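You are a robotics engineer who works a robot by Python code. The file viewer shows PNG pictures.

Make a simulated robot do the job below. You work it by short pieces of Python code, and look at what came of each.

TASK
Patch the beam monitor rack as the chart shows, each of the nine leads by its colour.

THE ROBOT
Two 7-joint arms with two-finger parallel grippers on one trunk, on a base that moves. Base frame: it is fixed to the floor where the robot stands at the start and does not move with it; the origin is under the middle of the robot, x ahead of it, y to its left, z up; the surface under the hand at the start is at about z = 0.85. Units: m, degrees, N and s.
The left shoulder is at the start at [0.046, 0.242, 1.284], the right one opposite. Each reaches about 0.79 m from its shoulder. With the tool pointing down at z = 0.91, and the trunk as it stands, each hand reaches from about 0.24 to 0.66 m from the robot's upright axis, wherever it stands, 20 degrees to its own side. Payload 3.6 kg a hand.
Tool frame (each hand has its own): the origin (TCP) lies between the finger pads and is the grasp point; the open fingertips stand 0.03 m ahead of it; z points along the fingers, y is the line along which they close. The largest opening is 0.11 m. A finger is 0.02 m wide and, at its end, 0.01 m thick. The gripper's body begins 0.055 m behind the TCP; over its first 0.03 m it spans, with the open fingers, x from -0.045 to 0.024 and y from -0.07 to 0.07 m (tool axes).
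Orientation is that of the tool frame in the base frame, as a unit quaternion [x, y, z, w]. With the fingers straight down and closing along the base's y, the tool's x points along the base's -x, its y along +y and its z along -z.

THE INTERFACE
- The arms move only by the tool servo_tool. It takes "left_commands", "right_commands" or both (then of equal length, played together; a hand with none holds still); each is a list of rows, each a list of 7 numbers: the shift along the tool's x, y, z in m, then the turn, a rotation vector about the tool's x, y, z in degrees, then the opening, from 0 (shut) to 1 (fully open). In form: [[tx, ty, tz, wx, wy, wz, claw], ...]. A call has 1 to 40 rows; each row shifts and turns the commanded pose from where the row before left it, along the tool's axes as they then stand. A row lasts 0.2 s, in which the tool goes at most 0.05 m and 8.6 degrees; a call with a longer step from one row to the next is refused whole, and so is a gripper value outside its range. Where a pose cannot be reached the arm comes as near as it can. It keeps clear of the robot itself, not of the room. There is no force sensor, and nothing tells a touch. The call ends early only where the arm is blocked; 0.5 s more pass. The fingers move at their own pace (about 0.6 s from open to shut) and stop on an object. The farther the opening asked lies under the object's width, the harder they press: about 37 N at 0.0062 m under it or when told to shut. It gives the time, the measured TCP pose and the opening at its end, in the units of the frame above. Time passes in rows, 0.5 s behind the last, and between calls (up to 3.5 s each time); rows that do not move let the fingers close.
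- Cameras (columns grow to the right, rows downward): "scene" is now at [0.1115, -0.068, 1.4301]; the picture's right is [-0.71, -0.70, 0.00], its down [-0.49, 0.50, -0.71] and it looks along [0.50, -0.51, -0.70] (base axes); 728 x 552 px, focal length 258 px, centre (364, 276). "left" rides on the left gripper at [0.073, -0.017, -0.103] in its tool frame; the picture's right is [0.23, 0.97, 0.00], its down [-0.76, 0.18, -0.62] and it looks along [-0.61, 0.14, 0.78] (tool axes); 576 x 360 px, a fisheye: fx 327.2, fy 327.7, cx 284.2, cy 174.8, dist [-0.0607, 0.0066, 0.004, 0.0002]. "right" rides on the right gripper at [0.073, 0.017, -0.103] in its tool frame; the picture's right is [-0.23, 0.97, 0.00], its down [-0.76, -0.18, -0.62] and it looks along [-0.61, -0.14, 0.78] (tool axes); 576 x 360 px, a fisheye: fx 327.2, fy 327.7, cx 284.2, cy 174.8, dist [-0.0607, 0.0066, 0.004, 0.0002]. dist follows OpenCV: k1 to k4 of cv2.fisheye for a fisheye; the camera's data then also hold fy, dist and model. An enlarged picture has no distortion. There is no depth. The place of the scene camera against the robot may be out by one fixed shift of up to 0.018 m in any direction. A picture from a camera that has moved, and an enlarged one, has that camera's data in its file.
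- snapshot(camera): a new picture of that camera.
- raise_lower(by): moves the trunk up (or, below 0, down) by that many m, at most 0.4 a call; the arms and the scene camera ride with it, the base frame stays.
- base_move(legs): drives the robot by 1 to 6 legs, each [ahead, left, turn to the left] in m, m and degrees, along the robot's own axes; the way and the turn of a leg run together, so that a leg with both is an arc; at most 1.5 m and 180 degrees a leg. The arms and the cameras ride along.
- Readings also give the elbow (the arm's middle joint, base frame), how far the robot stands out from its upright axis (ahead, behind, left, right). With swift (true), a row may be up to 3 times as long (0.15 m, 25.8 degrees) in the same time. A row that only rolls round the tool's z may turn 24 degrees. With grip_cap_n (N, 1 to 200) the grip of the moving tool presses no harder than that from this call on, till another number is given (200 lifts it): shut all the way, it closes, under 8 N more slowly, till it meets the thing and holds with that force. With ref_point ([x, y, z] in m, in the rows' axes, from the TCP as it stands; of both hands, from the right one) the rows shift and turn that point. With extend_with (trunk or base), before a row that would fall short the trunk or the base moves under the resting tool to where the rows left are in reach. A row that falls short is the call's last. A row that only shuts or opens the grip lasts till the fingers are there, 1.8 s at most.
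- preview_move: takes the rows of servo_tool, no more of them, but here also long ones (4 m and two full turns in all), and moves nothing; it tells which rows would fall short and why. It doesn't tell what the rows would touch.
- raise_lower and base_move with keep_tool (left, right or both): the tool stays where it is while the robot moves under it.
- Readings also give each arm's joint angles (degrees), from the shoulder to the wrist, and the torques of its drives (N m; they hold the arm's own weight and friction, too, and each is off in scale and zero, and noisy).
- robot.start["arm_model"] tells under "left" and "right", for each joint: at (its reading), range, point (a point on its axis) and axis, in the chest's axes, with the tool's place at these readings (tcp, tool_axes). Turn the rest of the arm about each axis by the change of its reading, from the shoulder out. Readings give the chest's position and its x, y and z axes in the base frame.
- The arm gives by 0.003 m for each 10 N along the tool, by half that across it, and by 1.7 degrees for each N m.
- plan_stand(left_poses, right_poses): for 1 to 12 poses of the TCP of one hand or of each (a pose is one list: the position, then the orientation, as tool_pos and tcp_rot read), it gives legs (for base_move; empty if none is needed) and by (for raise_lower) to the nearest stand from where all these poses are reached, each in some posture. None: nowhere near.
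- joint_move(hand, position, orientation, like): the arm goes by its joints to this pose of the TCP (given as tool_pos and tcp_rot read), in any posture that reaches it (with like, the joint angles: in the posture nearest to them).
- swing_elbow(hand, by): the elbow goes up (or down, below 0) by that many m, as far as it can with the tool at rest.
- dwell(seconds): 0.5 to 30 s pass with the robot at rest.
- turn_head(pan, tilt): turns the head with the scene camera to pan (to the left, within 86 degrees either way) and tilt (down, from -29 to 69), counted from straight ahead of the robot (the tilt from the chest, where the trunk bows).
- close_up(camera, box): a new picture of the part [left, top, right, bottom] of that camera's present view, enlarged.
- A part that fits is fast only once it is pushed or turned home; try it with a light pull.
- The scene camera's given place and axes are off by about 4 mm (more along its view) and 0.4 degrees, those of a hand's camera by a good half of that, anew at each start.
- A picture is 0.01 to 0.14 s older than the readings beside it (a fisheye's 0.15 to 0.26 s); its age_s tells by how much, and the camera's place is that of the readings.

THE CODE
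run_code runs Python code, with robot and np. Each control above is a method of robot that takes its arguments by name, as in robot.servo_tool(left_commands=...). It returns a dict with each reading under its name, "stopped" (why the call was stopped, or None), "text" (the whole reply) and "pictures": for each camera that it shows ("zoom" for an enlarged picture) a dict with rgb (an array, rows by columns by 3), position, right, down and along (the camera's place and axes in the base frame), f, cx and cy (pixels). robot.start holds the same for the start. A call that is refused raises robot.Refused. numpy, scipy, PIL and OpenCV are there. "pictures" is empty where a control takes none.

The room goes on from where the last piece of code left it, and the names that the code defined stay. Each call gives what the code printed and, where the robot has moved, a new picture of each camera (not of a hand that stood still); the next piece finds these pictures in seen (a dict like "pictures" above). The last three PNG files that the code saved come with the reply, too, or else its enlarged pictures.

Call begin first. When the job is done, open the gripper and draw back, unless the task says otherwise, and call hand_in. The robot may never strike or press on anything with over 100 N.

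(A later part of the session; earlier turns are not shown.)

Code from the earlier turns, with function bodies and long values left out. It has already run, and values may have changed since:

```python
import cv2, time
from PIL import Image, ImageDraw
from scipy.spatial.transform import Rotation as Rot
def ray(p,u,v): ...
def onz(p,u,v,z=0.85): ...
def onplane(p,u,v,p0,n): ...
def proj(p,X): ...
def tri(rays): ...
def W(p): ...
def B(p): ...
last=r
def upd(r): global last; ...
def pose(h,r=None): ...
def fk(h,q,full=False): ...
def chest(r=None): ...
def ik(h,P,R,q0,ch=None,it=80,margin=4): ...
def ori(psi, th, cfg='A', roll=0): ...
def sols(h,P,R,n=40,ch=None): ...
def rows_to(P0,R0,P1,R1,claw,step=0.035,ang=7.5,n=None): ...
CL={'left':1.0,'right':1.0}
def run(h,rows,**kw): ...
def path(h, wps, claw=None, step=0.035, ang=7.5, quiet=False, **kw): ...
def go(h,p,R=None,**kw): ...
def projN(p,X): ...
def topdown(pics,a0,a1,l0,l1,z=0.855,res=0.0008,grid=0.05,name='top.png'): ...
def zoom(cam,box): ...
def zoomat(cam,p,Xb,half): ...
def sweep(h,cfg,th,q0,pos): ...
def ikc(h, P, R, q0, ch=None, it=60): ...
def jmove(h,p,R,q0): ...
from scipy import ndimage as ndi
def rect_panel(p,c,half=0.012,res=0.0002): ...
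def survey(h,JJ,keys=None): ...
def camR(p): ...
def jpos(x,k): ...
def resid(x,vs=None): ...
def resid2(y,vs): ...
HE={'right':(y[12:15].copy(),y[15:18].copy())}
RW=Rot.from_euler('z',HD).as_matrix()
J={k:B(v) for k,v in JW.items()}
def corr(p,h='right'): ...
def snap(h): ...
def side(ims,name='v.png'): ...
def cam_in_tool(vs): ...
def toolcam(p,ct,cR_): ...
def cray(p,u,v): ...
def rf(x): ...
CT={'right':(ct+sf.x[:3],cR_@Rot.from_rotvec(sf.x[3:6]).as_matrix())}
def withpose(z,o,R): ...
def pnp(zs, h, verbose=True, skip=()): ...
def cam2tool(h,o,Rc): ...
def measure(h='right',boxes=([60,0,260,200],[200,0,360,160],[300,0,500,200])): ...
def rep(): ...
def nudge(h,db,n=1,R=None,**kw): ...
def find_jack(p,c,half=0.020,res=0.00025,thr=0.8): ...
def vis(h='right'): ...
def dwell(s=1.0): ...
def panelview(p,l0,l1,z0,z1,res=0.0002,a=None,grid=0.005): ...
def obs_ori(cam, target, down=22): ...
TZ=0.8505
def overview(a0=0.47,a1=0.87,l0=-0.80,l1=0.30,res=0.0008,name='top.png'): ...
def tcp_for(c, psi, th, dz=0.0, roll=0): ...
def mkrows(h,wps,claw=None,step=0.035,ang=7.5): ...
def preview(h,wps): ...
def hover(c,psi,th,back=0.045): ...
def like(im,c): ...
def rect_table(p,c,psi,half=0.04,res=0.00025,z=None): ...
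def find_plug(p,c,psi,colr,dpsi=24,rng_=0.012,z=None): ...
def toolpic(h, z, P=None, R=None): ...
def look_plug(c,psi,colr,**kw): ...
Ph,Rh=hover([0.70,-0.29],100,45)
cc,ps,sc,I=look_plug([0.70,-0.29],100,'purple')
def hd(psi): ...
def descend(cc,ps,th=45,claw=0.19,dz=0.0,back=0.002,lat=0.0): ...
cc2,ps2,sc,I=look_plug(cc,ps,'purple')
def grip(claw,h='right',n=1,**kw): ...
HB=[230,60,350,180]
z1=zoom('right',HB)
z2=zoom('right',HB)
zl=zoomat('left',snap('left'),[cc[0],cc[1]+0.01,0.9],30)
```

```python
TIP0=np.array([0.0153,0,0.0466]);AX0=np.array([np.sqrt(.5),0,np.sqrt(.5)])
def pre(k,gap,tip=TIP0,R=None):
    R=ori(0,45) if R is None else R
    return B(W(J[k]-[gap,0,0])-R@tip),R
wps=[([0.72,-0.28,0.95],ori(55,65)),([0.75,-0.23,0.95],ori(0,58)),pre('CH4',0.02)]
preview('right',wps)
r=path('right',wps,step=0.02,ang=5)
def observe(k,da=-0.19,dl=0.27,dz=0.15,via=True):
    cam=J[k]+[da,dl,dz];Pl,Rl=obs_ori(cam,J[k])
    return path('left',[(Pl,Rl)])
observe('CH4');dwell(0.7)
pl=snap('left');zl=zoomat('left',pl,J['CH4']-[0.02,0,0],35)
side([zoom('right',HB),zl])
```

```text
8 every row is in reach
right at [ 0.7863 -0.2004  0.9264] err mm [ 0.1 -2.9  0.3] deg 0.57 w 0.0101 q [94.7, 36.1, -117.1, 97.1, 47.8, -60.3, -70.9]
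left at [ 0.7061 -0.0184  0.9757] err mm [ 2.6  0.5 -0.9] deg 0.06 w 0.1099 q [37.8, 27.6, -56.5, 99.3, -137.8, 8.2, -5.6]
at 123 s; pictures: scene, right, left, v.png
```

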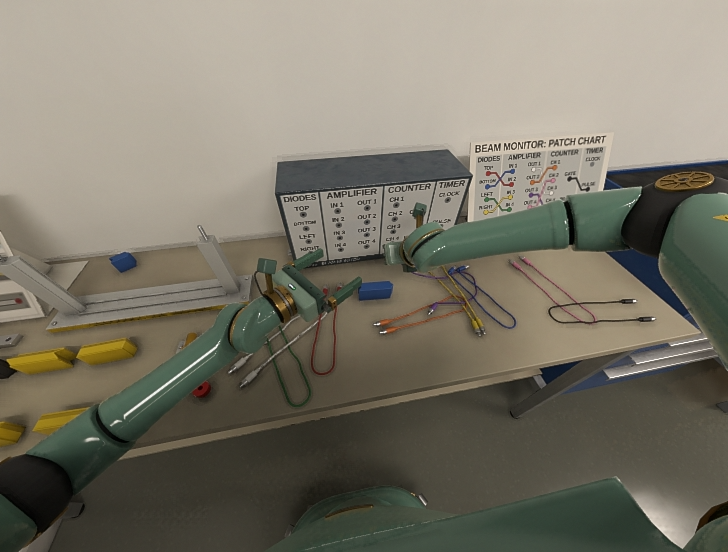

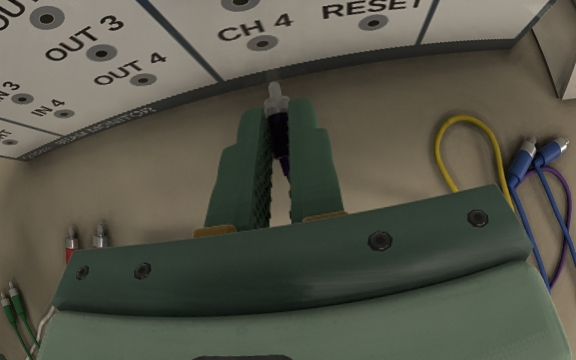

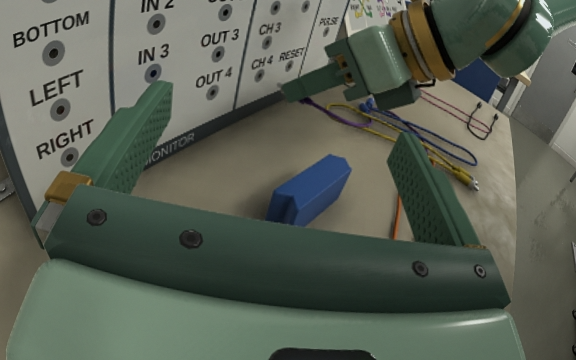

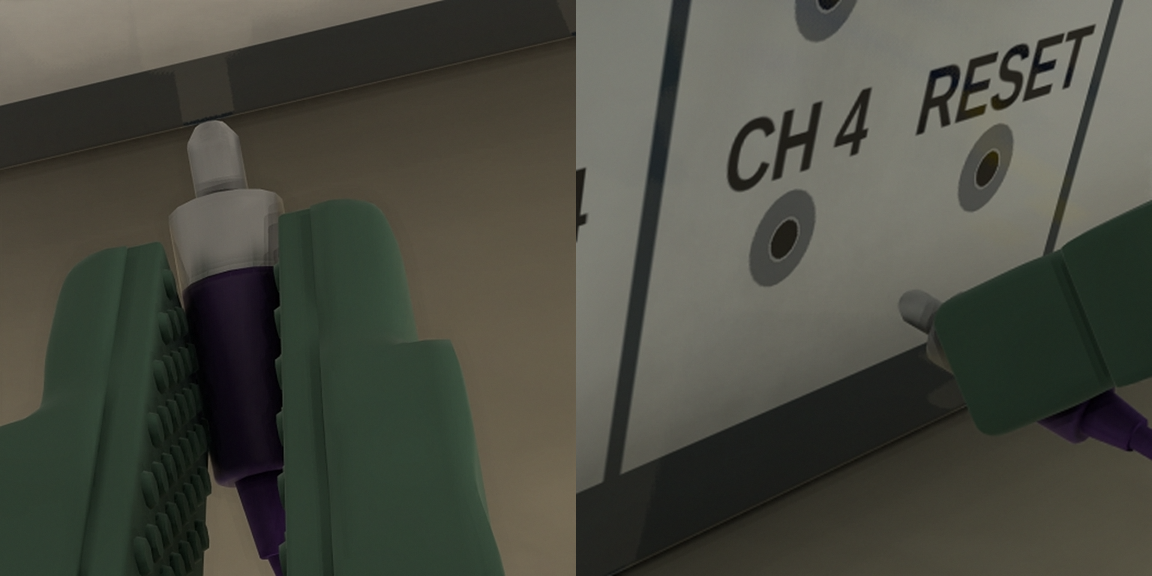

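```python
HE['left']=(np.zeros(3),np.zeros(3))
def stereo(k):
    zs=[corr(zoom('right',b)) for b in ([60,0,260,200],[190,0,370,180],[300,0,500,200])]
    o,Rc,ks=pnp(zs,'right');zr=withpose(zoom('right',HB),o,Rc)
    pl=corr(snap('left'),'left');zw=corr(zoomat('left',pl,J[k],100),'left');zl=corr(zoomat('left',pl,J[k]-[0.02,0,0],30),'left')
    o2,Rc2,ks2=pnp([zw,zl],'left');zl=withpose(zl,o2,Rc2)
    return zr,zl,cam2tool('right',o,Rc)
PROF=[(0,0.0013),(0.002,0.0027),(0.009,0.0027),(0.009,0.006),(0.017,0.006),(0.038,0.006),(0.038,0.0037),(0.046,0.0027)]
def draw_plug(p,tip,ax,scale=1,extra=()):
    I=Image.fromarray(p['rgb']).resize((p['rgb'].shape[1]*scale,p['rgb'].shape[0]*scale),Image.BICUBIC);d=ImageDraw.Draw(I)
    tip=W(tip);ax=W(ax);v=tip-p['position'];n=np.cross(ax,v);n/=np.linalg.norm(n);m=np.cross(ax,n)
    pr=lambda X:[tuple(x) for x in (projN(p,np.array(X))+0.5)*scale-0.5]
    for s in (1,-1): d.line(pr([tip-ax*u+n*r*s for u,r in PROF]),fill=(0,255,255))
    t=np.linspace(0,2*np.pi,25)
    for u,r in ((0,0.0013),(0.009,0.006),(0.046,0.0027)): d.line(pr([tip-ax*u+r*(n*np.cos(a)+m*np.sin(a)) for a in t]),fill=(0,255,255))
    for X in extra:
        u,v=pr([W(X)])[0];d.line([u-5,v,u+5,v],fill=(255,0,0));d.line([u,v-5,u,v+5],fill=(255,0,0))
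    return I
zr,zl,(Pv,Rv)=stereo('CH4')
tipn=B(Pv+Rv@TIP0);axn=B(Rv@AX0);print(tipn-J['CH4'],axn)
side([draw_plug(zr,tipn,axn),draw_plug(zl,tipn,axn,extra=[J['CH4']])])
```

```text
right pnp ['IN4', 'OUT3', 'OUT4', 'CH3', 'CH4', 'RESET'] rms mm 0.008 shift [-3.4  1.6 -0.5] [-0.03  0.01  0.03]
left pnp ['OUT2', 'OUT3', 'OUT4', 'CH2', 'CH3', 'CH4', 'GATE', 'RESET', 'PULSE'] rms mm 0.019 shift [-0.6  2.6  1.3] [-0.24 -0.15 -0.21]
[-0.0218 -0.0026  0.0008] [ 1.     -0.0035 -0.0042]
at 123 s; pictures: v.png
```

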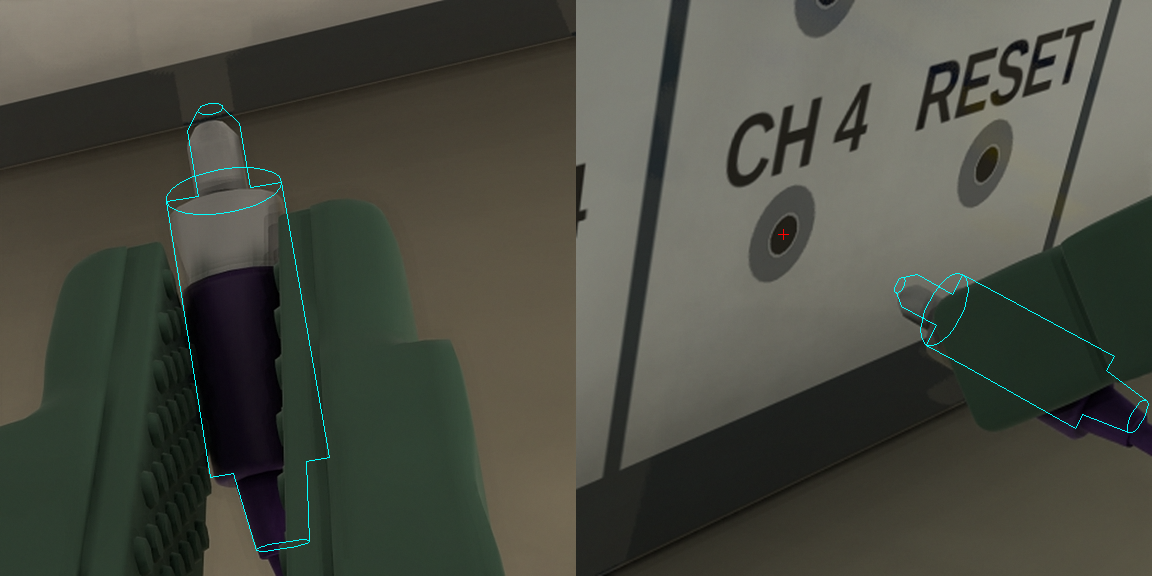

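```python
from scipy.optimize import minimize
def plug_in_tool(x):
    # x: along, lateral(+y tool), up (m), pitch, yaw (rad), about the grasp point
    up=np.array([np.sqrt(.5),0,-np.sqrt(.5)]);ey=np.array([0,1.,0])
    ax=AX0+x[3]*up+x[4]*ey;ax/=np.linalg.norm(ax)
    g=TIP0-0.0295*AX0+x[0]*AX0+x[1]*ey+x[2]*up
    return g+0.0295*ax,ax
def sil(tip,ax,cam,prof):
    v=tip-cam;n=np.cross(ax,v);n/=np.linalg.norm(n);m=np.cross(ax,n);pts=[];nr=[];wt=[]
    r0,r1,r2,uc,up=prof
    for s in (1,-1):
        for u in np.linspace(0.0003,uc-0.0002,4): pts.append(tip-ax*u+n*s*(r0+(r1-r0)*u/uc));nr.append(n*s+ax*(r1-r0)/uc);wt.append(1.5)
        for u in np.linspace(uc+0.0004,up-0.0022,8): pts.append(tip-ax*u+n*s*r1);nr.append(n*s);wt.append(1.5)
        for u in np.linspace(up+0.0008,0.036,14): pts.append(tip-ax*u+n*s*r2);nr.append(n*s);wt.append(0.6)
        for u in np.linspace(0.041,0.0455,5): pts.append(tip-ax*u+n*s*(0.0037-(u-0.038)/8));nr.append(n*s);wt.append(0.7)
    if m@v>0: m=-m   # m toward the camera
    behind=(ax@v)>0
    for a in np.linspace(-1.0,1.0,7):
        e=(m if behind else -m)*np.cos(a)+n*np.sin(a);pts.append(tip+r0*e);nr.append(ax+0*e);wt.append(1.5)
    for a in np.linspace(-1.3,1.3,14):
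        e=m*np.cos(a)+n*np.sin(a);pts.append(tip-ax*up+r2*e);nr.append(ax);wt.append(0.7)
        pts.append(tip-ax*(up+0.008)+r2*e);nr.append(ax);wt.append(0.7)
    return np.array(pts),np.array(nr),np.array(wt)
def occl(pts,cam,w=0.0102):
    d=cam-pts;oc=np.zeros(len(pts),bool)
    for lo,hi in (([-0.0105,w/2-0.0003,-0.06],[0.0105,w/2+0.012,0.0305]),([-0.0105,-w/2-0.012,-0.06],[0.0105,-w/2+0.0003,0.0305])):
        t1=(np.array(lo)-pts)/d;t2=(np.array(hi)-pts)/d
        tn=np.minimum(t1,t2).max(1);tf=np.maximum(t1,t2).min(1);oc|=(tf>np.maximum(tn,0))
    return oc
PR=[0.0012,0.0026,0.006,0.002,0.009]
def fit_plug(pics,P,R,x0=None,prof=None,verbose=True):
    prof=prof or PR
    cams=[R.T@(p['position']-P) for p in pics]
    def grads(p,sg):
        f=np.log(p['rgb'].astype(np.float32)+25)
        return [ndi.gaussian_filter(f,(sg,sg,0),order=o)*sg*2.5 for o in ((0,1,0),(1,0,0))]
    def score(x,GR,vis,det=False):
        tip,ax=plug_in_tool(x);tot=0;parts=[]
        for p,cam,(gx,gy),vs in zip(pics,cams,GR,vis):
            pts,nr,wt=sil(tip,ax,cam,prof);pts,nr,wt=pts[vs],nr[vs],wt[vs]
            uv=projN(p,pts@R.T+P);n2=projN(p,(pts+nr*1e-4)@R.T+P)-uv;n2/=np.linalg.norm(n2,axis=1)[:,None]
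            mx=uv[:,0].astype(np.float32)[None];my=uv[:,1].astype(np.float32)[None]
            g=cv2.remap(gx,mx,my,cv2.INTER_LINEAR)[0]*n2[:,:1]+cv2.remap(gy,mx,my,cv2.INTER_LINEAR)[0]*n2[:,1:]
            g=np.linalg.norm(g,axis=1);sc=(wt*g/(g+0.2)).sum()/wt.sum();tot+=sc;parts.append(sc)
        if det: return parts
        return -tot+0.004*((x[1]/0.0004)**2+(x[4]/0.012)**2+(x[3]/0.06)**2)
    sc=np.array([1e-3,3e-4,1e-3,0.03,0.01]);x=np.array([-0.001,0,-0.0008,0,0.]) if x0 is None else np.array(x0)
    def visb(x):
        tip,ax=plug_in_tool(x);return [~occl(sil(tip,ax,c,prof)[0],c) for c in cams]
    GR=[grads(p,2.5) for p in pics];vs=visb(x)
    cand=sorted([(score(x+[a,0,u,pt,0],GR,vs),a,u,pt) for a in np.arange(-0.003,0.0031,0.0005) for u in np.arange(-0.0025,0.0026,0.0005) for pt in (-0.06,0,0.06)])
    x=x+[cand[0][1],0,cand[0][2],cand[0][3],0]
    for sg in (2.5,1.2):
        GR=[grads(p,sg) for p in pics];vs=visb(x)
        s=minimize(lambda y:score(y*sc,GR,vs),x/sc,method='Nelder-Mead',options=dict(initial_simplex=x/sc+np.r_[np.zeros((1,5)),np.eye(5)*0.15*sg],xatol=0.01,fatol=1e-4));x=s.x*sc
    if verbose: print('plug in hand: along %.2f lat %.2f up %.2f mm, pitch %.1f yaw %.1f deg'%(*(x[:3]*1e3),*np.degrees(x[3:])),np.round(score(x,GR,vs,True),2))
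    return x
def show_fit(pics,P,R,x,k,scale=1):
    tip,ax=plug_in_tool(x);out=[]
    for p in pics:
        cam=R.T@(p['position']-P);pts,_,_=sil(tip,ax,cam,PR);pts=pts[~occl(pts,cam)]
        I=Image.fromarray(p['rgb']).resize((576*scale,576*scale),Image.BICUBIC);d=ImageDraw.Draw(I)
        for u,v in (projN(p,pts@R.T+P)+0.5)*scale-0.5: d.ellipse([u-1,v-1,u+1,v+1],fill=(0,255,255))
        if k:
            u,v=(projN(p,W(J[k]))+0.5)*scale-0.5;d.line([u-5,v,u+5,v],fill=(255,0,0));d.line([u,v-5,u,v+5],fill=(255,0,0))
        out.append(I)
    return out
t=time.time();xp=fit_plug([zr,zl],Pv,Rv);print(time.time()-t)
xp1=fit_plug([zr],Pv,Rv)
a,b=show_fit([zr,zl],Pv,Rv,xp,'CH4',2)
side([a.crop((250,200,750,1152)),b.crop((550,450,1152,1000))])
```

```text
plug in hand: along -1.27 lat -0.17 up -1.84 mm, pitch 1.8 yaw -1.1 deg [0.56 0.61]
2.7115464210510254
plug in hand: along -2.37 lat 0.15 up 0.51 mm, pitch 3.3 yaw -0.5 deg [0.66]
at 123 s; pictures: v.png
```

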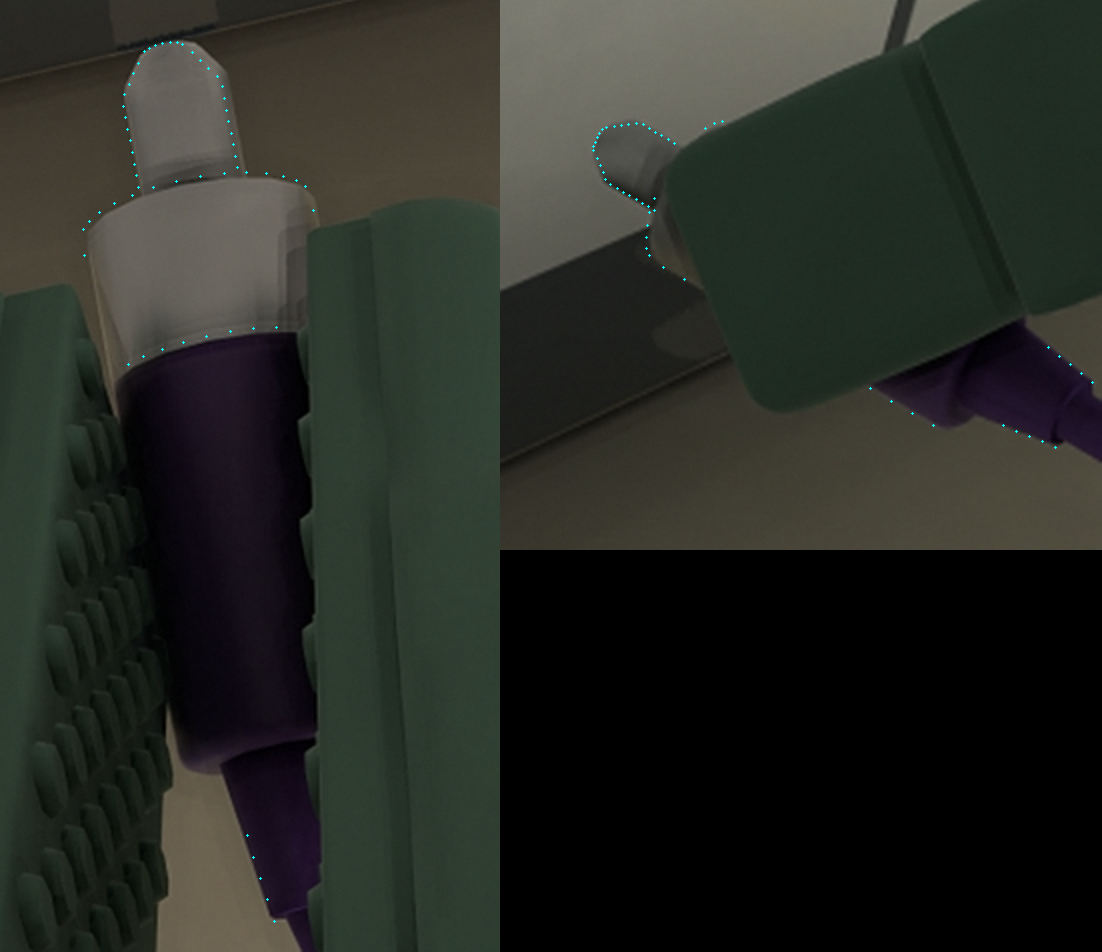

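```python
PR=[0.0013,0.00275,0.006,0.002,0.009]
xp=fit_plug([zr,zl],Pv,Rv,x0=xp)
def visR(verbose=False):
    zs=[corr(zoom('right',b)) for b in ([60,0,260,200],[190,0,370,180],[300,0,500,200])]
    o,Rc,ks=pnp(zs,'right',verbose=verbose)
    if len(ks)<4: print('few jacks',ks)
    return cam2tool('right',o,Rc)
def tip_err(k,x,P,R):
    tip,ax=plug_in_tool(x);return B(P+R@tip)-J[k],B(R@ax)
def align(k,x,gap,P=None,R=None,tol=0.00045,it=6):
    if P is None: P,R=visR()
    for i in range(it):
        e,ax=tip_err(k,x,P,R);ang=np.degrees(np.arccos(ax[0]))
        print('  tip mm',(e*1e3).round(2),'axis l,z deg',np.degrees(ax[1:]).round(1))
        if np.hypot(e[1],e[2])<tol and abs(e[0]+gap)<0.0012 and ang<1.0: break
        if i==it-1: break
        rv=np.cross(ax,[1,0,0]) if ang>0.7 else np.zeros(3)
        Rn=Rot.from_rotvec(W(rv)).as_matrix()@R;tip,_=plug_in_tool(x)
        Pn=W(J[k]-[gap,0,0])-Rn@tip
        d=Pn-P
        if np.linalg.norm(d)<0.0015 and ang<=0.7: d=d*0.8
        run('right',rows_to(P,R,P+d,Rn,CL['right'],step=0.005,ang=2)+[[0,0,0,0,0,0,CL['right']]]);dwell(0.8)
        P,R=visR()
    return P,R
Pv,Rv=align('CH4',xp,0.008,Pv,Rv,tol=0.001)
Pv,Rv=align('CH4',xp,0.003,Pv,Rv)
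zr,zl,(Pv,Rv)=stereo('CH4');xp=fit_plug([zr,zl],Pv,Rv,x0=xp);print(tip_err('CH4',xp,Pv,Rv))
side(show_fit([zr,zl],Pv,Rv,xp,'CH4'))
```

```text
plug in hand: along -1.24 lat -0.13 up -1.89 mm, pitch 1.7 yaw -0.8 deg [0.62 0.62]
  tip mm [-23.08  -2.07  -0.22] axis l,z deg [0.6 1.5]
  tip mm [-7.46  0.62  1.  ] axis l,z deg [0.2 0.1]
  tip mm [-7.91  0.72  0.36] axis l,z deg [0.2 0.1]
  tip mm [-7.91  0.72  0.36] axis l,z deg [0.2 0.1]
  tip mm [-3.26 -0.42 -0.94] axis l,z deg [0.2 0.1]
  tip mm [-3.23  0.02  0.07] axis l,z deg [0.2 0.1]
right pnp ['IN4', 'OUT3', 'OUT4', 'CH3', 'CH4', 'RESET'] rms mm 0.007 shift [-1.6 -0.   0. ] [ 0.02 -0.02 -0.03]
left pnp ['OUT2', 'OUT3', 'OUT4', 'CH2', 'CH3', 'CH4', 'GATE'] rms mm 0.018 shift [-0.6  2.5  1.2] [-0.24 -0.15 -0.23]
plug in hand: along -1.27 lat -0.15 up -1.87 mm, pitch 2.3 yaw -0.7 deg [0.45 0.4 ]
(array([-0.0033, -0.    ,  0.0004]), array([0.9999, 0.0024, 0.0118]))
at 130 s; pictures: scene, right, v.png
```

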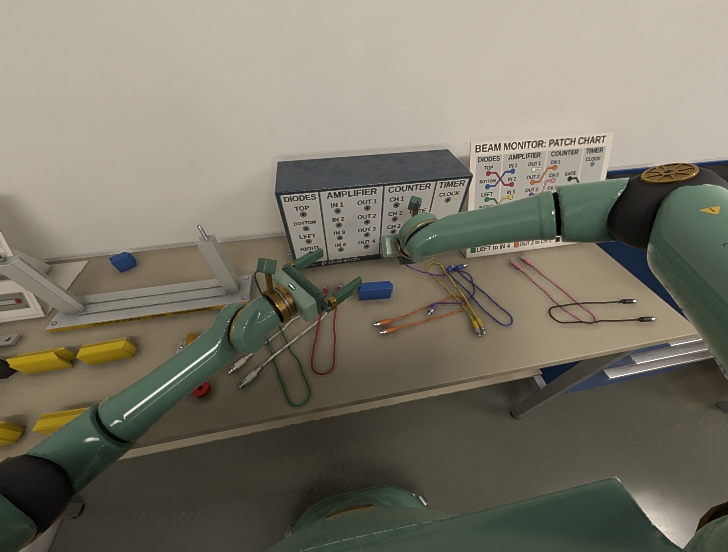

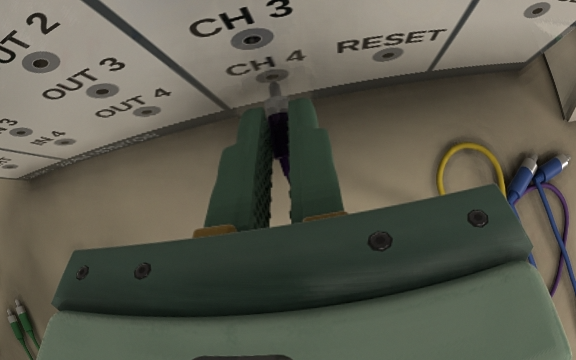

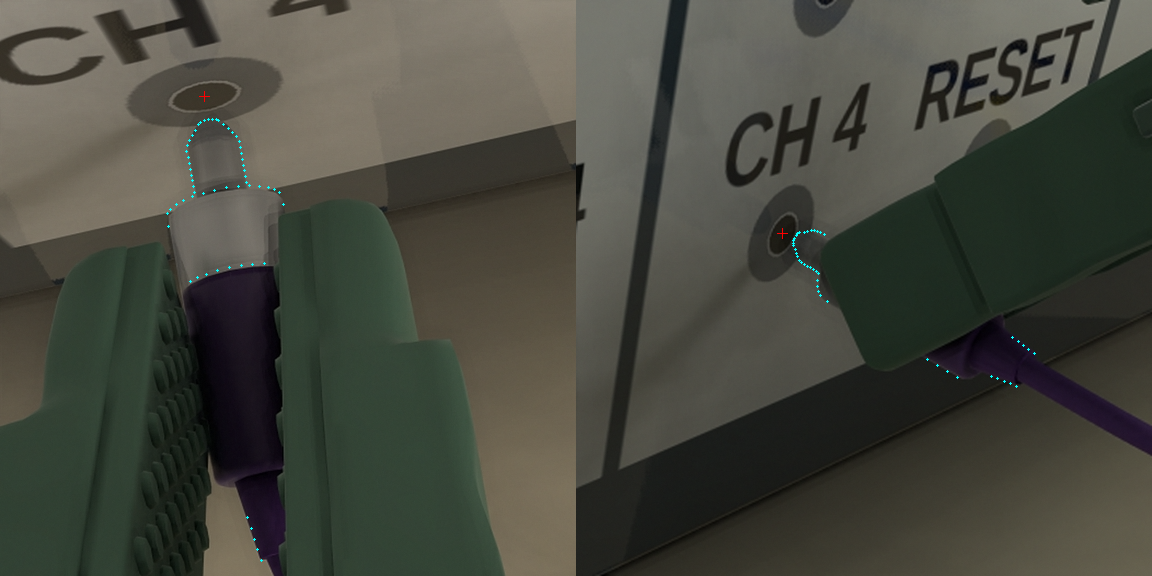

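```python
def push(k,x,d,lat=(0,0)):
    n=max(1,int(np.ceil(abs(d)/0.002)))
    r=nudge('right',[d,lat[0],lat[1]],n=n,R=Rv);dwell(0.8);P,R=visR();e,ax=tip_err(k,x,P,R)
    print('  push %.1f -> tip mm'%(d*1e3),(e*1e3).round(2),'axis',np.degrees(ax[1:]).round(1),'w',last['right_width'],'tq',last['right_joint torques'][:5]);return e
print(last['right_joint torques'])
ims=[]
for d in (0.004,0.004,0.003):
    e=push('CH4',xp,d);ims.append(zoom('right',HB))
    if d==0.004 and len(ims)==2 and e[0]<0.0025: break
side(ims[-2:]+[zoomat('left',corr(snap('left'),'left'),J['CH4']-[0.02,0,0],30)])
```

```text
[17.27, -0.33, 7.05, -0.54, -0.49, -0.09, 0.0]
  push 4.0 -> tip mm [1.03 0.01 0.33] axis [0.2 0.5] w 0.0101 tq [18.51, 0.03, 7.65, -1.27, -0.76]
  push 4.0 -> tip mm [3.44 0.04 0.33] axis [0.1 0.4] w 0.0101 tq [19.71, -0.69, 8.73, -1.91, -1.17]
  push 3.0 -> tip mm [4.46 0.06 0.3 ] axis [0.  0.4] w 0.0101 tq [19.66, -0.77, 8.78, -2.3, -1.28]
at 135 s; pictures: scene, right, v.png
```

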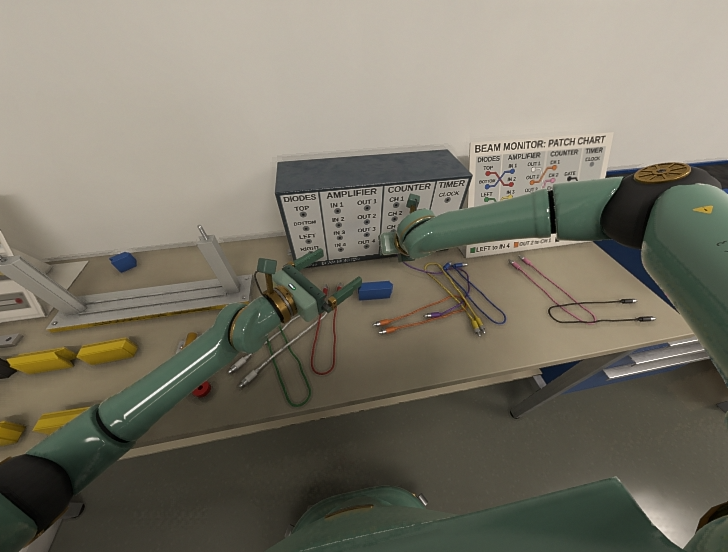

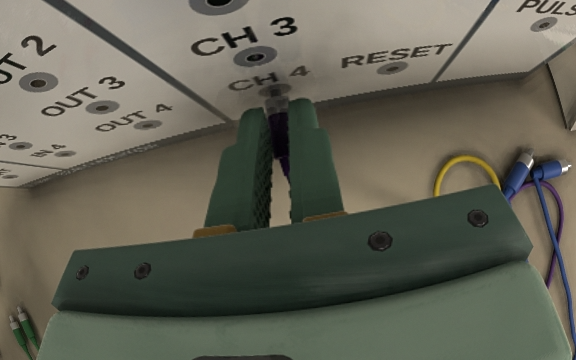

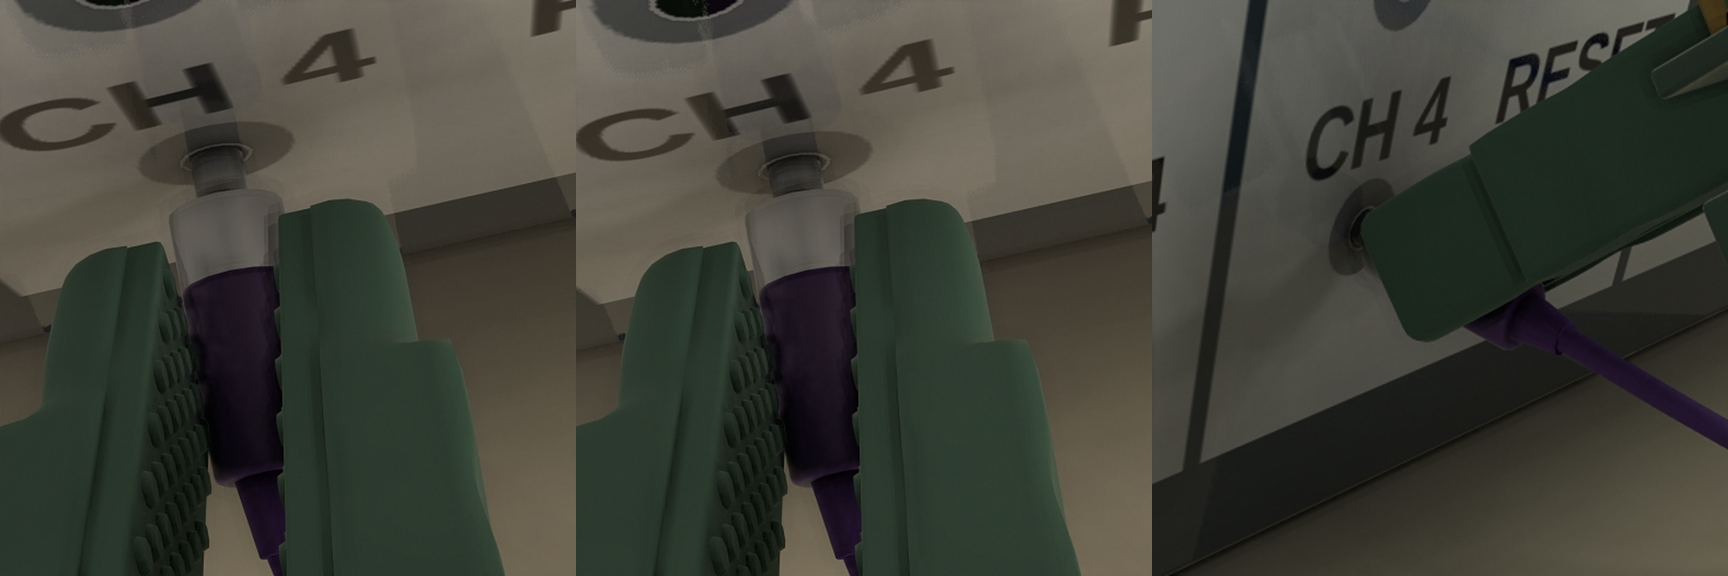

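```python
def force(tq0,h='right'):
    cp,cR=chest();p,RR,pts,axs=fk(h,last[h+'_joint angles'],True)
    tip=p+RR@TIP0;Jv=np.cross(axs,tip-pts)   # 7x3
    w=1/np.array([0.4,0.4,0.2,0.2,0.08,0.08,0.05])
    F=np.linalg.lstsq(Jv*w[:,None],(np.array(last[h+'_joint torques'])-tq0)*w,rcond=None)[0]
    return B(cR@F)
tq0=np.array([17.27,-0.33,7.05,-0.54,-0.49,-0.09,0.0]);print(force(tq0))
ims=[]
for d in (0.002,0.002,0.002,0.002):
    e=push('CH4',xp,d);F=force(tq0);print('     F',F.round(1));ims.append(zoom('right',HB))
    if e[0]>0.0087 or abs(F[0])>25: break
side(ims[-2:]+[zoomat('left',corr(snap('left'),'left'),J['CH4']-[0.02,0,0],30)])
```

```text
[ 7.8573  1.6811 -0.4635]
  push 2.0 -> tip mm [5.31 0.07 0.32] axis [0.1 0.1] w 0.0101 tq [21.22, -0.72, 9.6, -3.45, -1.71]
     F [11.2  1.6  0.2]
  push 2.0 -> tip mm [8.39 0.06 0.29] axis [0.1 0.4] w 0.0101 tq [19.84, -0.75, 8.6, -2.72, -1.34]
     F [ 9.   1.2 -0.9]
  push 2.0 -> tip mm [9.52 0.06 0.26] axis [0.2 0.2] w 0.0101 tq [21.0, 0.14, 9.04, -3.48, -1.54]
     F [9.3 0.1 0.7]
at 139 s; pictures: scene, right, v.png
```

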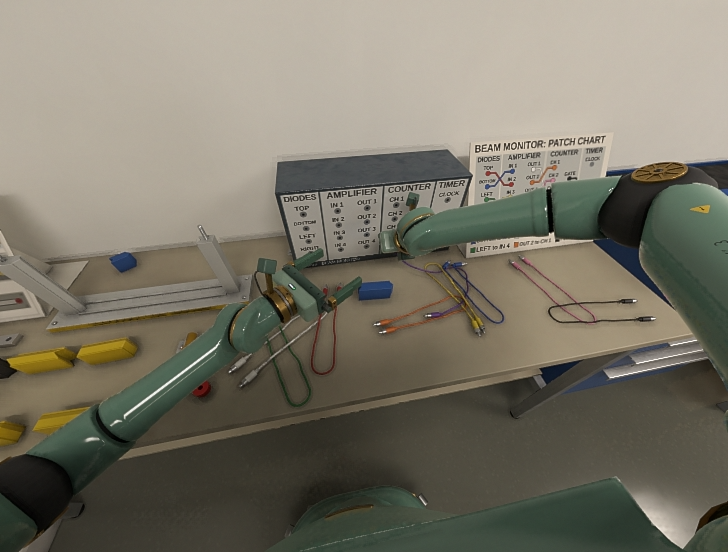

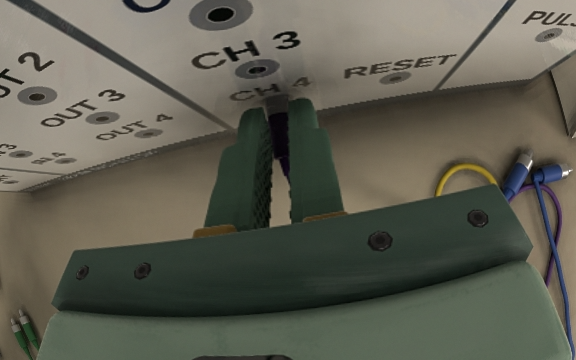

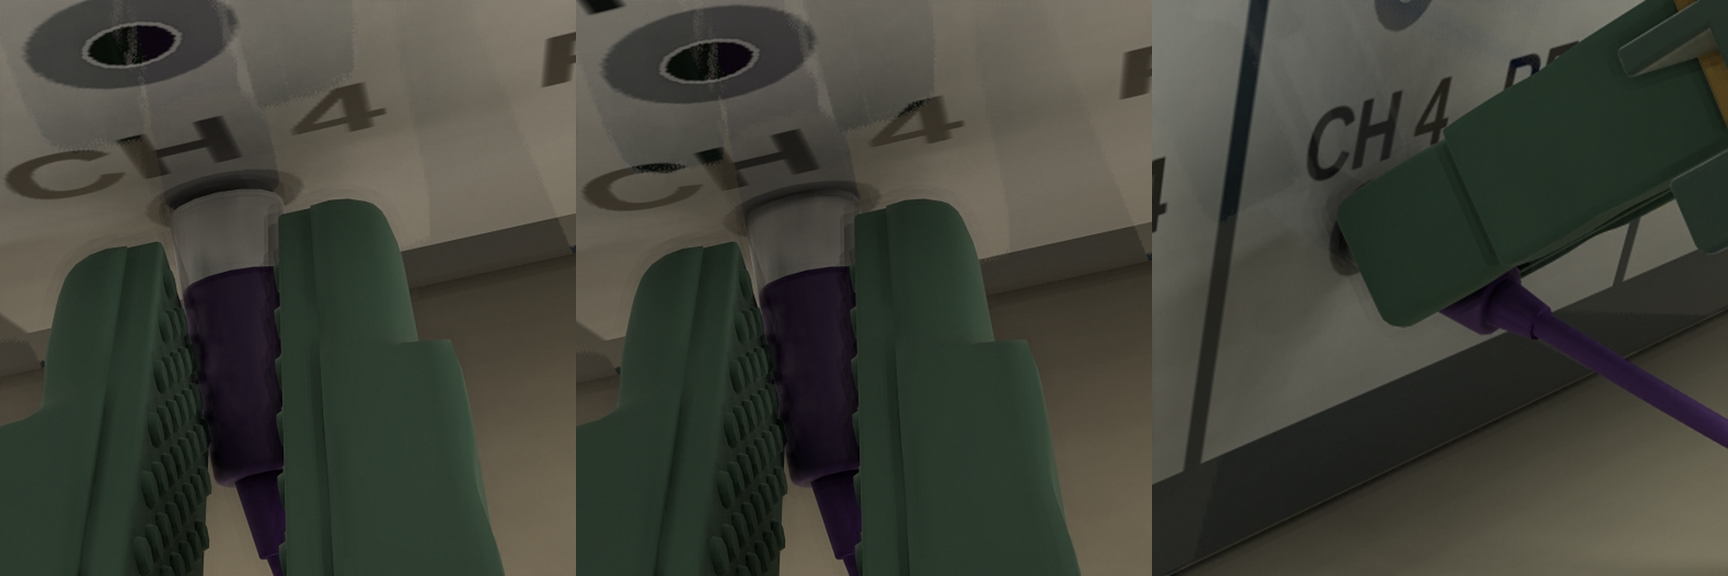

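```python
for d in (0.002,0.0015,-0.005,-0.003,-0.002):
    e=push('CH4',xp,d);F=force(tq0);print('     F',F.round(1))
side([zoom('right',HB)])
```

```text
push 2.0 -> tip mm [9.54 0.06 0.24] axis [ 0.2 -0. ] w 0.0101 tq [22.69, 0.95, 9.73, -4.91, -2.06]
     F [13.4 -0.4  1.1]
  push 1.5 -> tip mm [9.56 0.07 0.22] axis [ 0.2 -0.2] w 0.0101 tq [24.2, 0.14, 10.72, -6.0, -2.53]
     F [18.7  0.9  0.5]
  push -5.0 -> tip mm [9.57 0.06 0.25] axis [0.1 0.1] w 0.0101 tq [21.38, -0.71, 9.69, -3.41, -1.72]
     F [11.   1.5  0.6]
  push -3.0 -> tip mm [9.57 0.07 0.28] axis [0.2 0.4] w 0.0101 tq [19.57, -0.42, 8.53, -1.8, -1.09]
     F [4.3 0.6 1.4]
  push -2.0 -> tip mm [9.56 0.06 0.31] axis [0.1 0.6] w 0.0101 tq [17.78, -0.28, 7.45, -0.43, -0.55]
     F [-0.2  0.4  0.8]
at 146 s; pictures: scene, v.png
```

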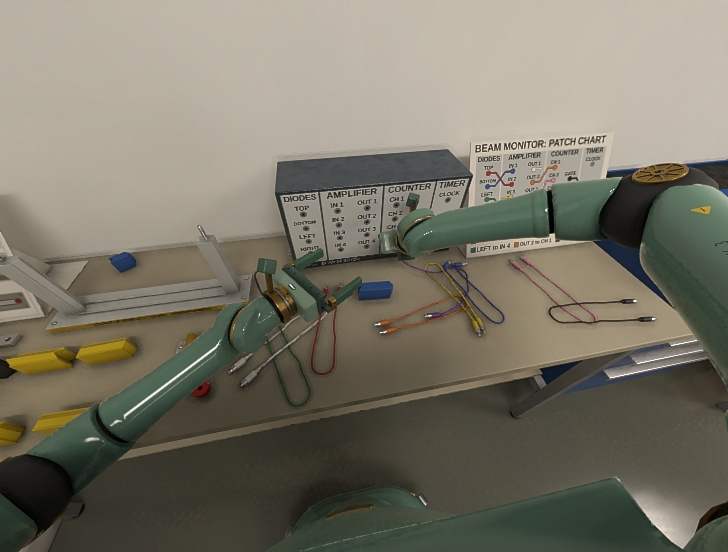

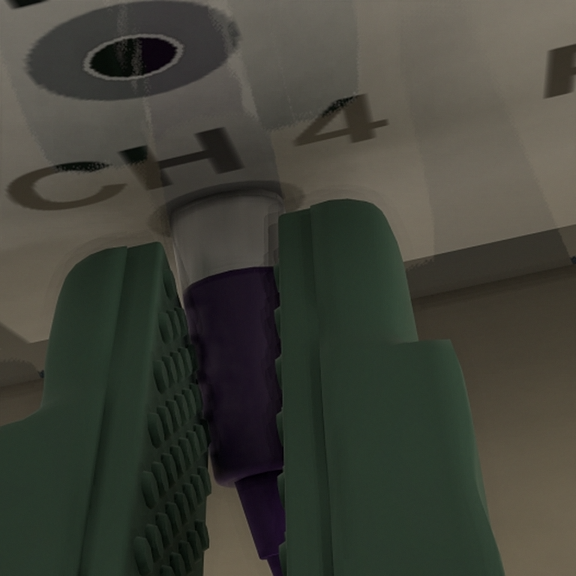

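```python
for d in (-0.0018,0.0018):
    e=push('CH4',xp,d);F=force(tq0);print('     F',F.round(1))
grip(0.19)
P,R=pose('right');Pb=B(P)
r=path('right',[(Pb+[-0.008,0,0.012],R),(Pb+[-0.03,0,0.04],R)],step=0.008);dwell(0.6)
z1=zoom('right',HB);z2=zoomat('left',corr(snap('left'),'left'),J['CH4']-[0.02,0,0],30)
def park_left():
    Pl,Rl=obs_ori([0.55,0.45,1.17],[0.85,0.05,1.0]);return path('left',[(Pl,Rl)])
def park_right(): return path('right',[([0.62,-0.55,1.14],ori(0,45))])
park_left();path('right',[([0.70,-0.25,1.05],R)]);park_right();dwell(0.5)
side([z1,z2]);overview()
```

```text
push -1.8 -> tip mm [9.55 0.05 0.33] axis [0.2 0.9] w 0.0101 tq [16.39, 0.41, 6.27, 0.18, -0.03]
     F [-4.6 -1.3  0.8]
  push 1.8 -> tip mm [9.54 0.06 0.32] axis [0.1 0.7] w 0.0101 tq [17.41, -0.31, 6.86, -0.48, -0.37]
     F [-0.5 -0.1 -0.1]
width 0.021
right at [ 0.7871 -0.1962  0.9684] err mm [-1.2  0.8  1.2] deg 0.00 w 0.021 q [101.4, 36.4, -117.5, 99.9, 57.2, -62.7, -74.1]
left at [0.5976 0.3542 1.103 ] err mm [-3.  -0.1  0.1] deg 0.26 w 0.1099 q [46.0, 100.1, -71.3, 113.9, -131.3, -56.7, 56.3]
right at [ 0.6993 -0.251   1.0505] err mm [-0.7 -1.   0.5] deg 0.00 w 0.021 q [116.3, 55.8, -119.5, 125.8, 66.0, -72.9, -74.5]
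right at [ 0.6229 -0.5468  1.1391] err mm [ 2.9  3.2 -0.9] deg 0.13 w 0.021 q [128.8, 102.5, -105.6, 110.1, 103.3, -73.5, -151.2]
at 160 s; pictures: scene, right, left, v.png, top.png
```

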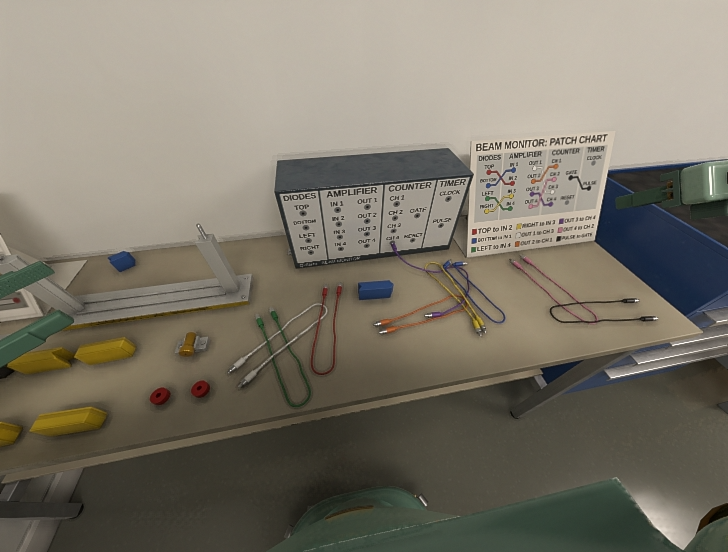

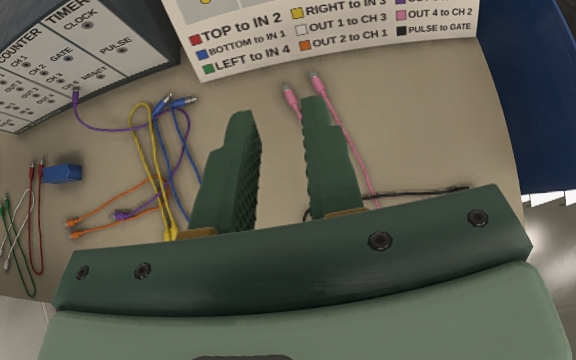

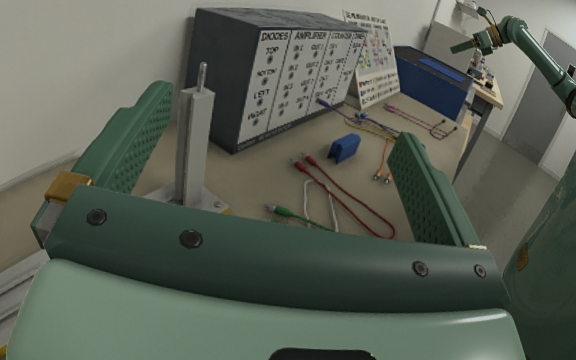

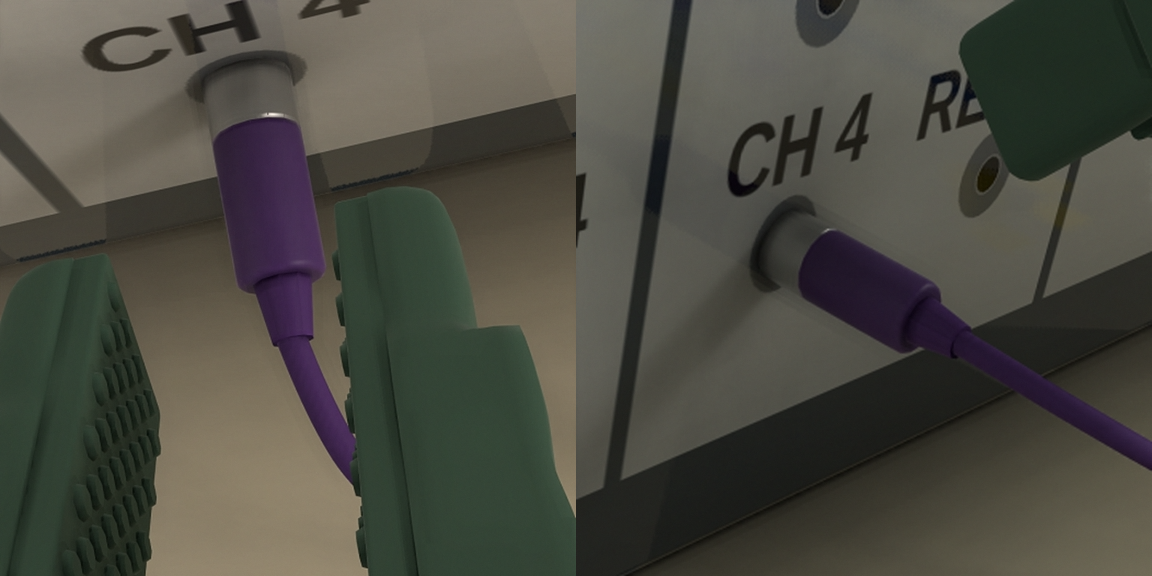

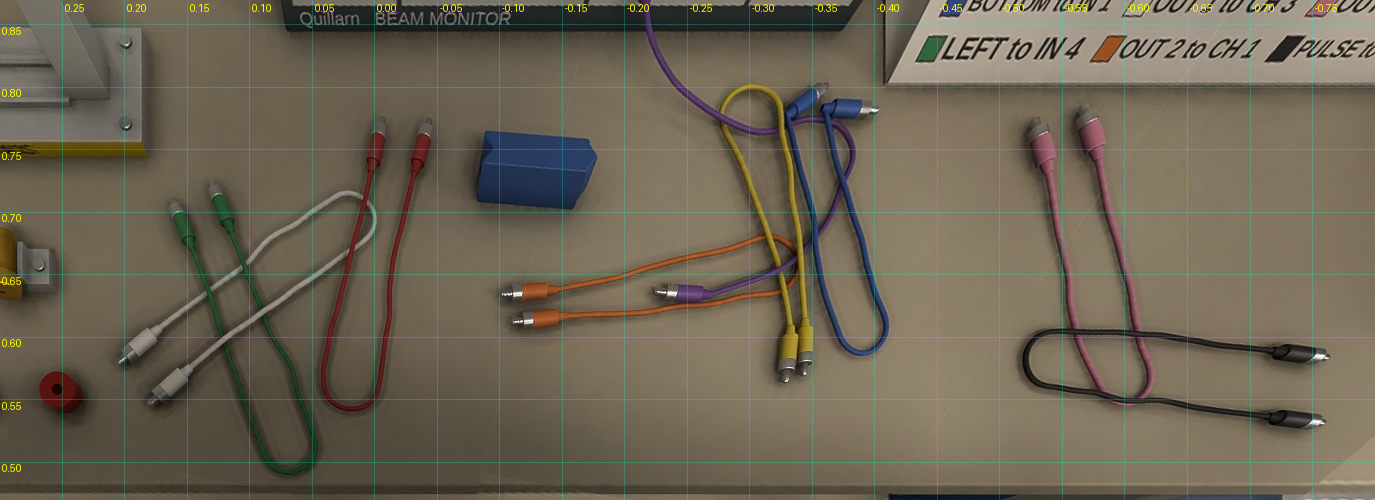

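```python
r=path('right',[([0.66,-0.32,1.02],ori(0,45))],claw=1.0);dwell(0.6)
def closeview(a0,a1,l0,l1,res=0.0004,name='top.png',h='right'):
    p=toolpic(h,snap(h));zs=[p]
    for a in np.linspace(a0,a1,5)[[1,3]]:
        for l in np.linspace(l0,l1,5)[[1,3]]:
            zs.append(toolpic(h,zoomat(h,p,[a,l,0.855],75)))
    return topdown(zs,a0,a1,l0,l1,z=0.855,res=res,name=name,grid=0.02)
closeview(0.54,0.84,-0.44,-0.18)
```

```text
right at [ 0.6586 -0.3224  1.0193] err mm [-1.4 -2.4 -0.7] deg 0.25 w 0.1102 q [111.9, 74.1, -121.7, 131.9, 53.5, -65.4, -84.8]
at 163 s; pictures: scene, right, top.png
```

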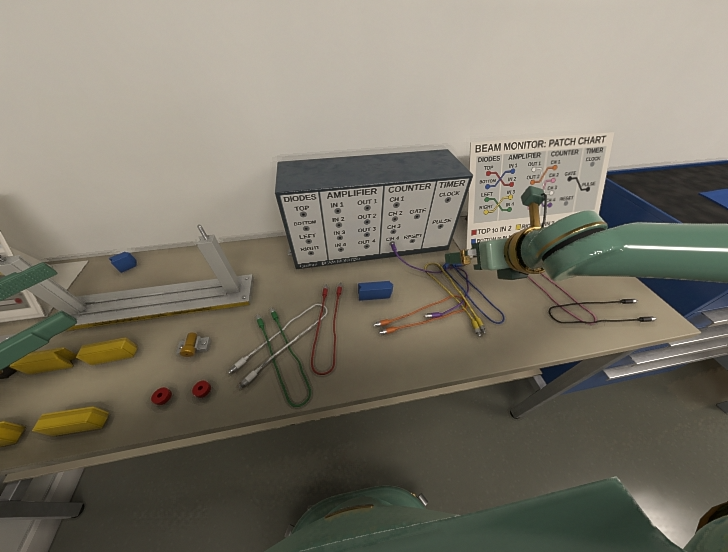

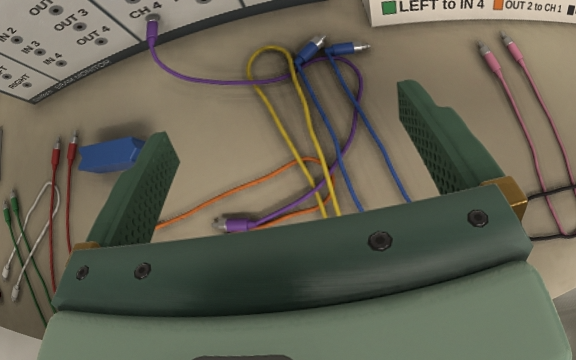

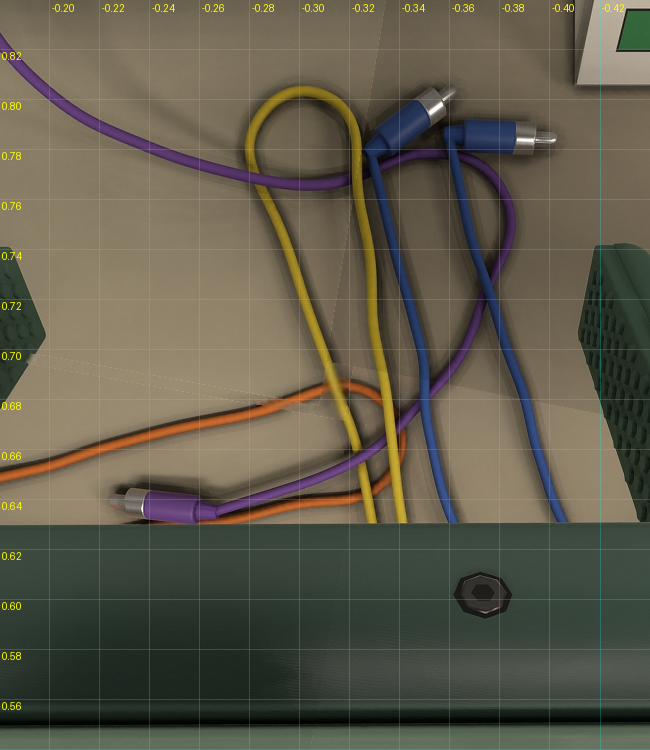

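```python
r=path('right',[([0.60,-0.38,1.0],ori(-45,20)),([0.587,-0.385,0.93],ori(-90,0))],claw=0.2);dwell(0.6)
p=toolpic('right',snap('right'));z=toolpic('right',zoomat('right',p,[0.587,-0.385,0.852],80))
topdown([p,z],0.53,0.65,-0.45,-0.31,z=0.852,res=0.0003,grid=0.01)
```

```text
right at [ 0.586  -0.3861  0.9317] err mm [-1.  -1.1  1.7] deg 0.39 w 0.0215 q [108.0, 71.4, -123.1, 112.1, 107.5, -80.6, -26.7]
at 167 s; pictures: scene, right, top.png
```

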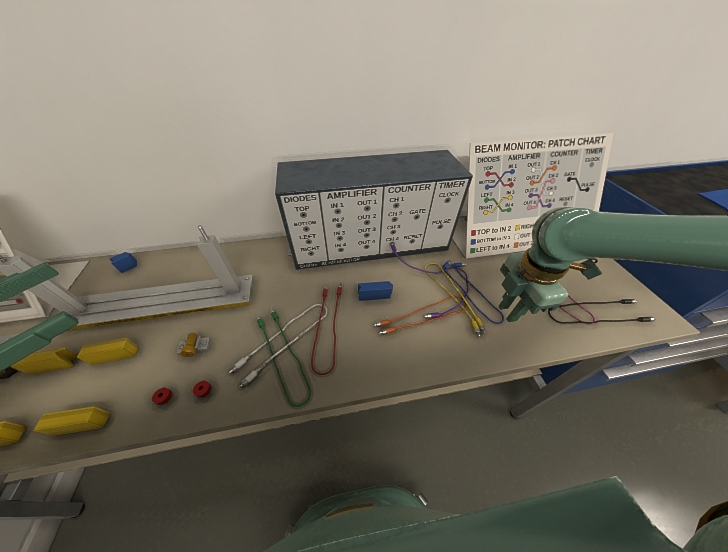

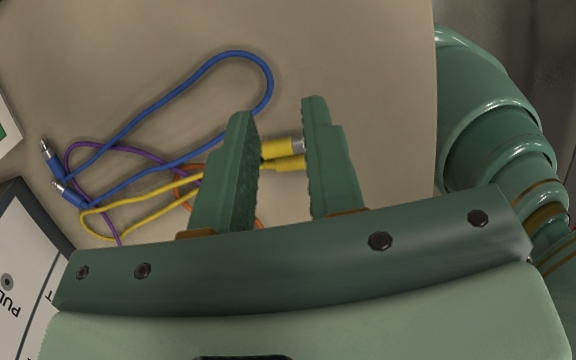

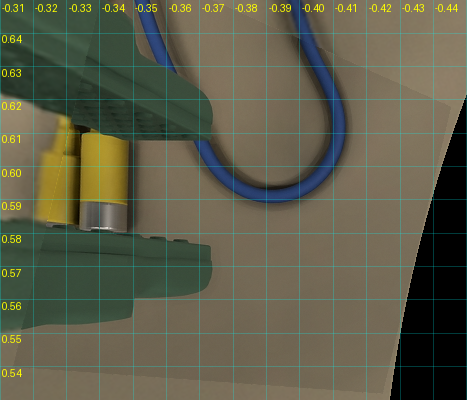

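```python
P,R=tcp_for([0.592,-0.392],-90,0,dz=-0.001)
path('right',[(P+[0,0,0.015],R)],step=0.02);dwell(0.5);tq0=np.array(last['right_joint torques'])
path('right',[(P,R)],step=0.005);dwell(0.5);print(force(tq0))
grip(0.0);z1=zoom('right',HB)
path('right',[(P+[0,0,0.03],R),([0.52,-0.455,P[2]+0.04],R)],step=0.012);dwell(0.5);print(last['right_width'])
side([z1,zoom('right',HB)]);overview(l0=-0.65,l1=-0.05)
```

```text
right at [ 0.5915 -0.3907  0.8944] err mm [-0.5  1.3 -0.1] deg 0.46 w 0.0215 q [101.9, 68.9, -123.0, 107.2, 103.9, -73.7, -31.1]
right at [ 0.5952 -0.3919  0.8794] err mm [ 3.2  0.1 -0.1] deg 0.29 w 0.0215 q [99.8, 67.8, -123.0, 105.7, 101.9, -71.5, -30.9]
[-0.3198 -0.1221  1.1824]
width 0.0027
right at [ 0.519  -0.4555  0.9212] err mm [-1.  -0.5  1.7] deg 0.39 w 0.0027 q [105.1, 90.1, -120.5, 117.0, 103.5, -83.5, -37.5]
0.0027
at 175 s; pictures: scene, right, v.png, top.png
```

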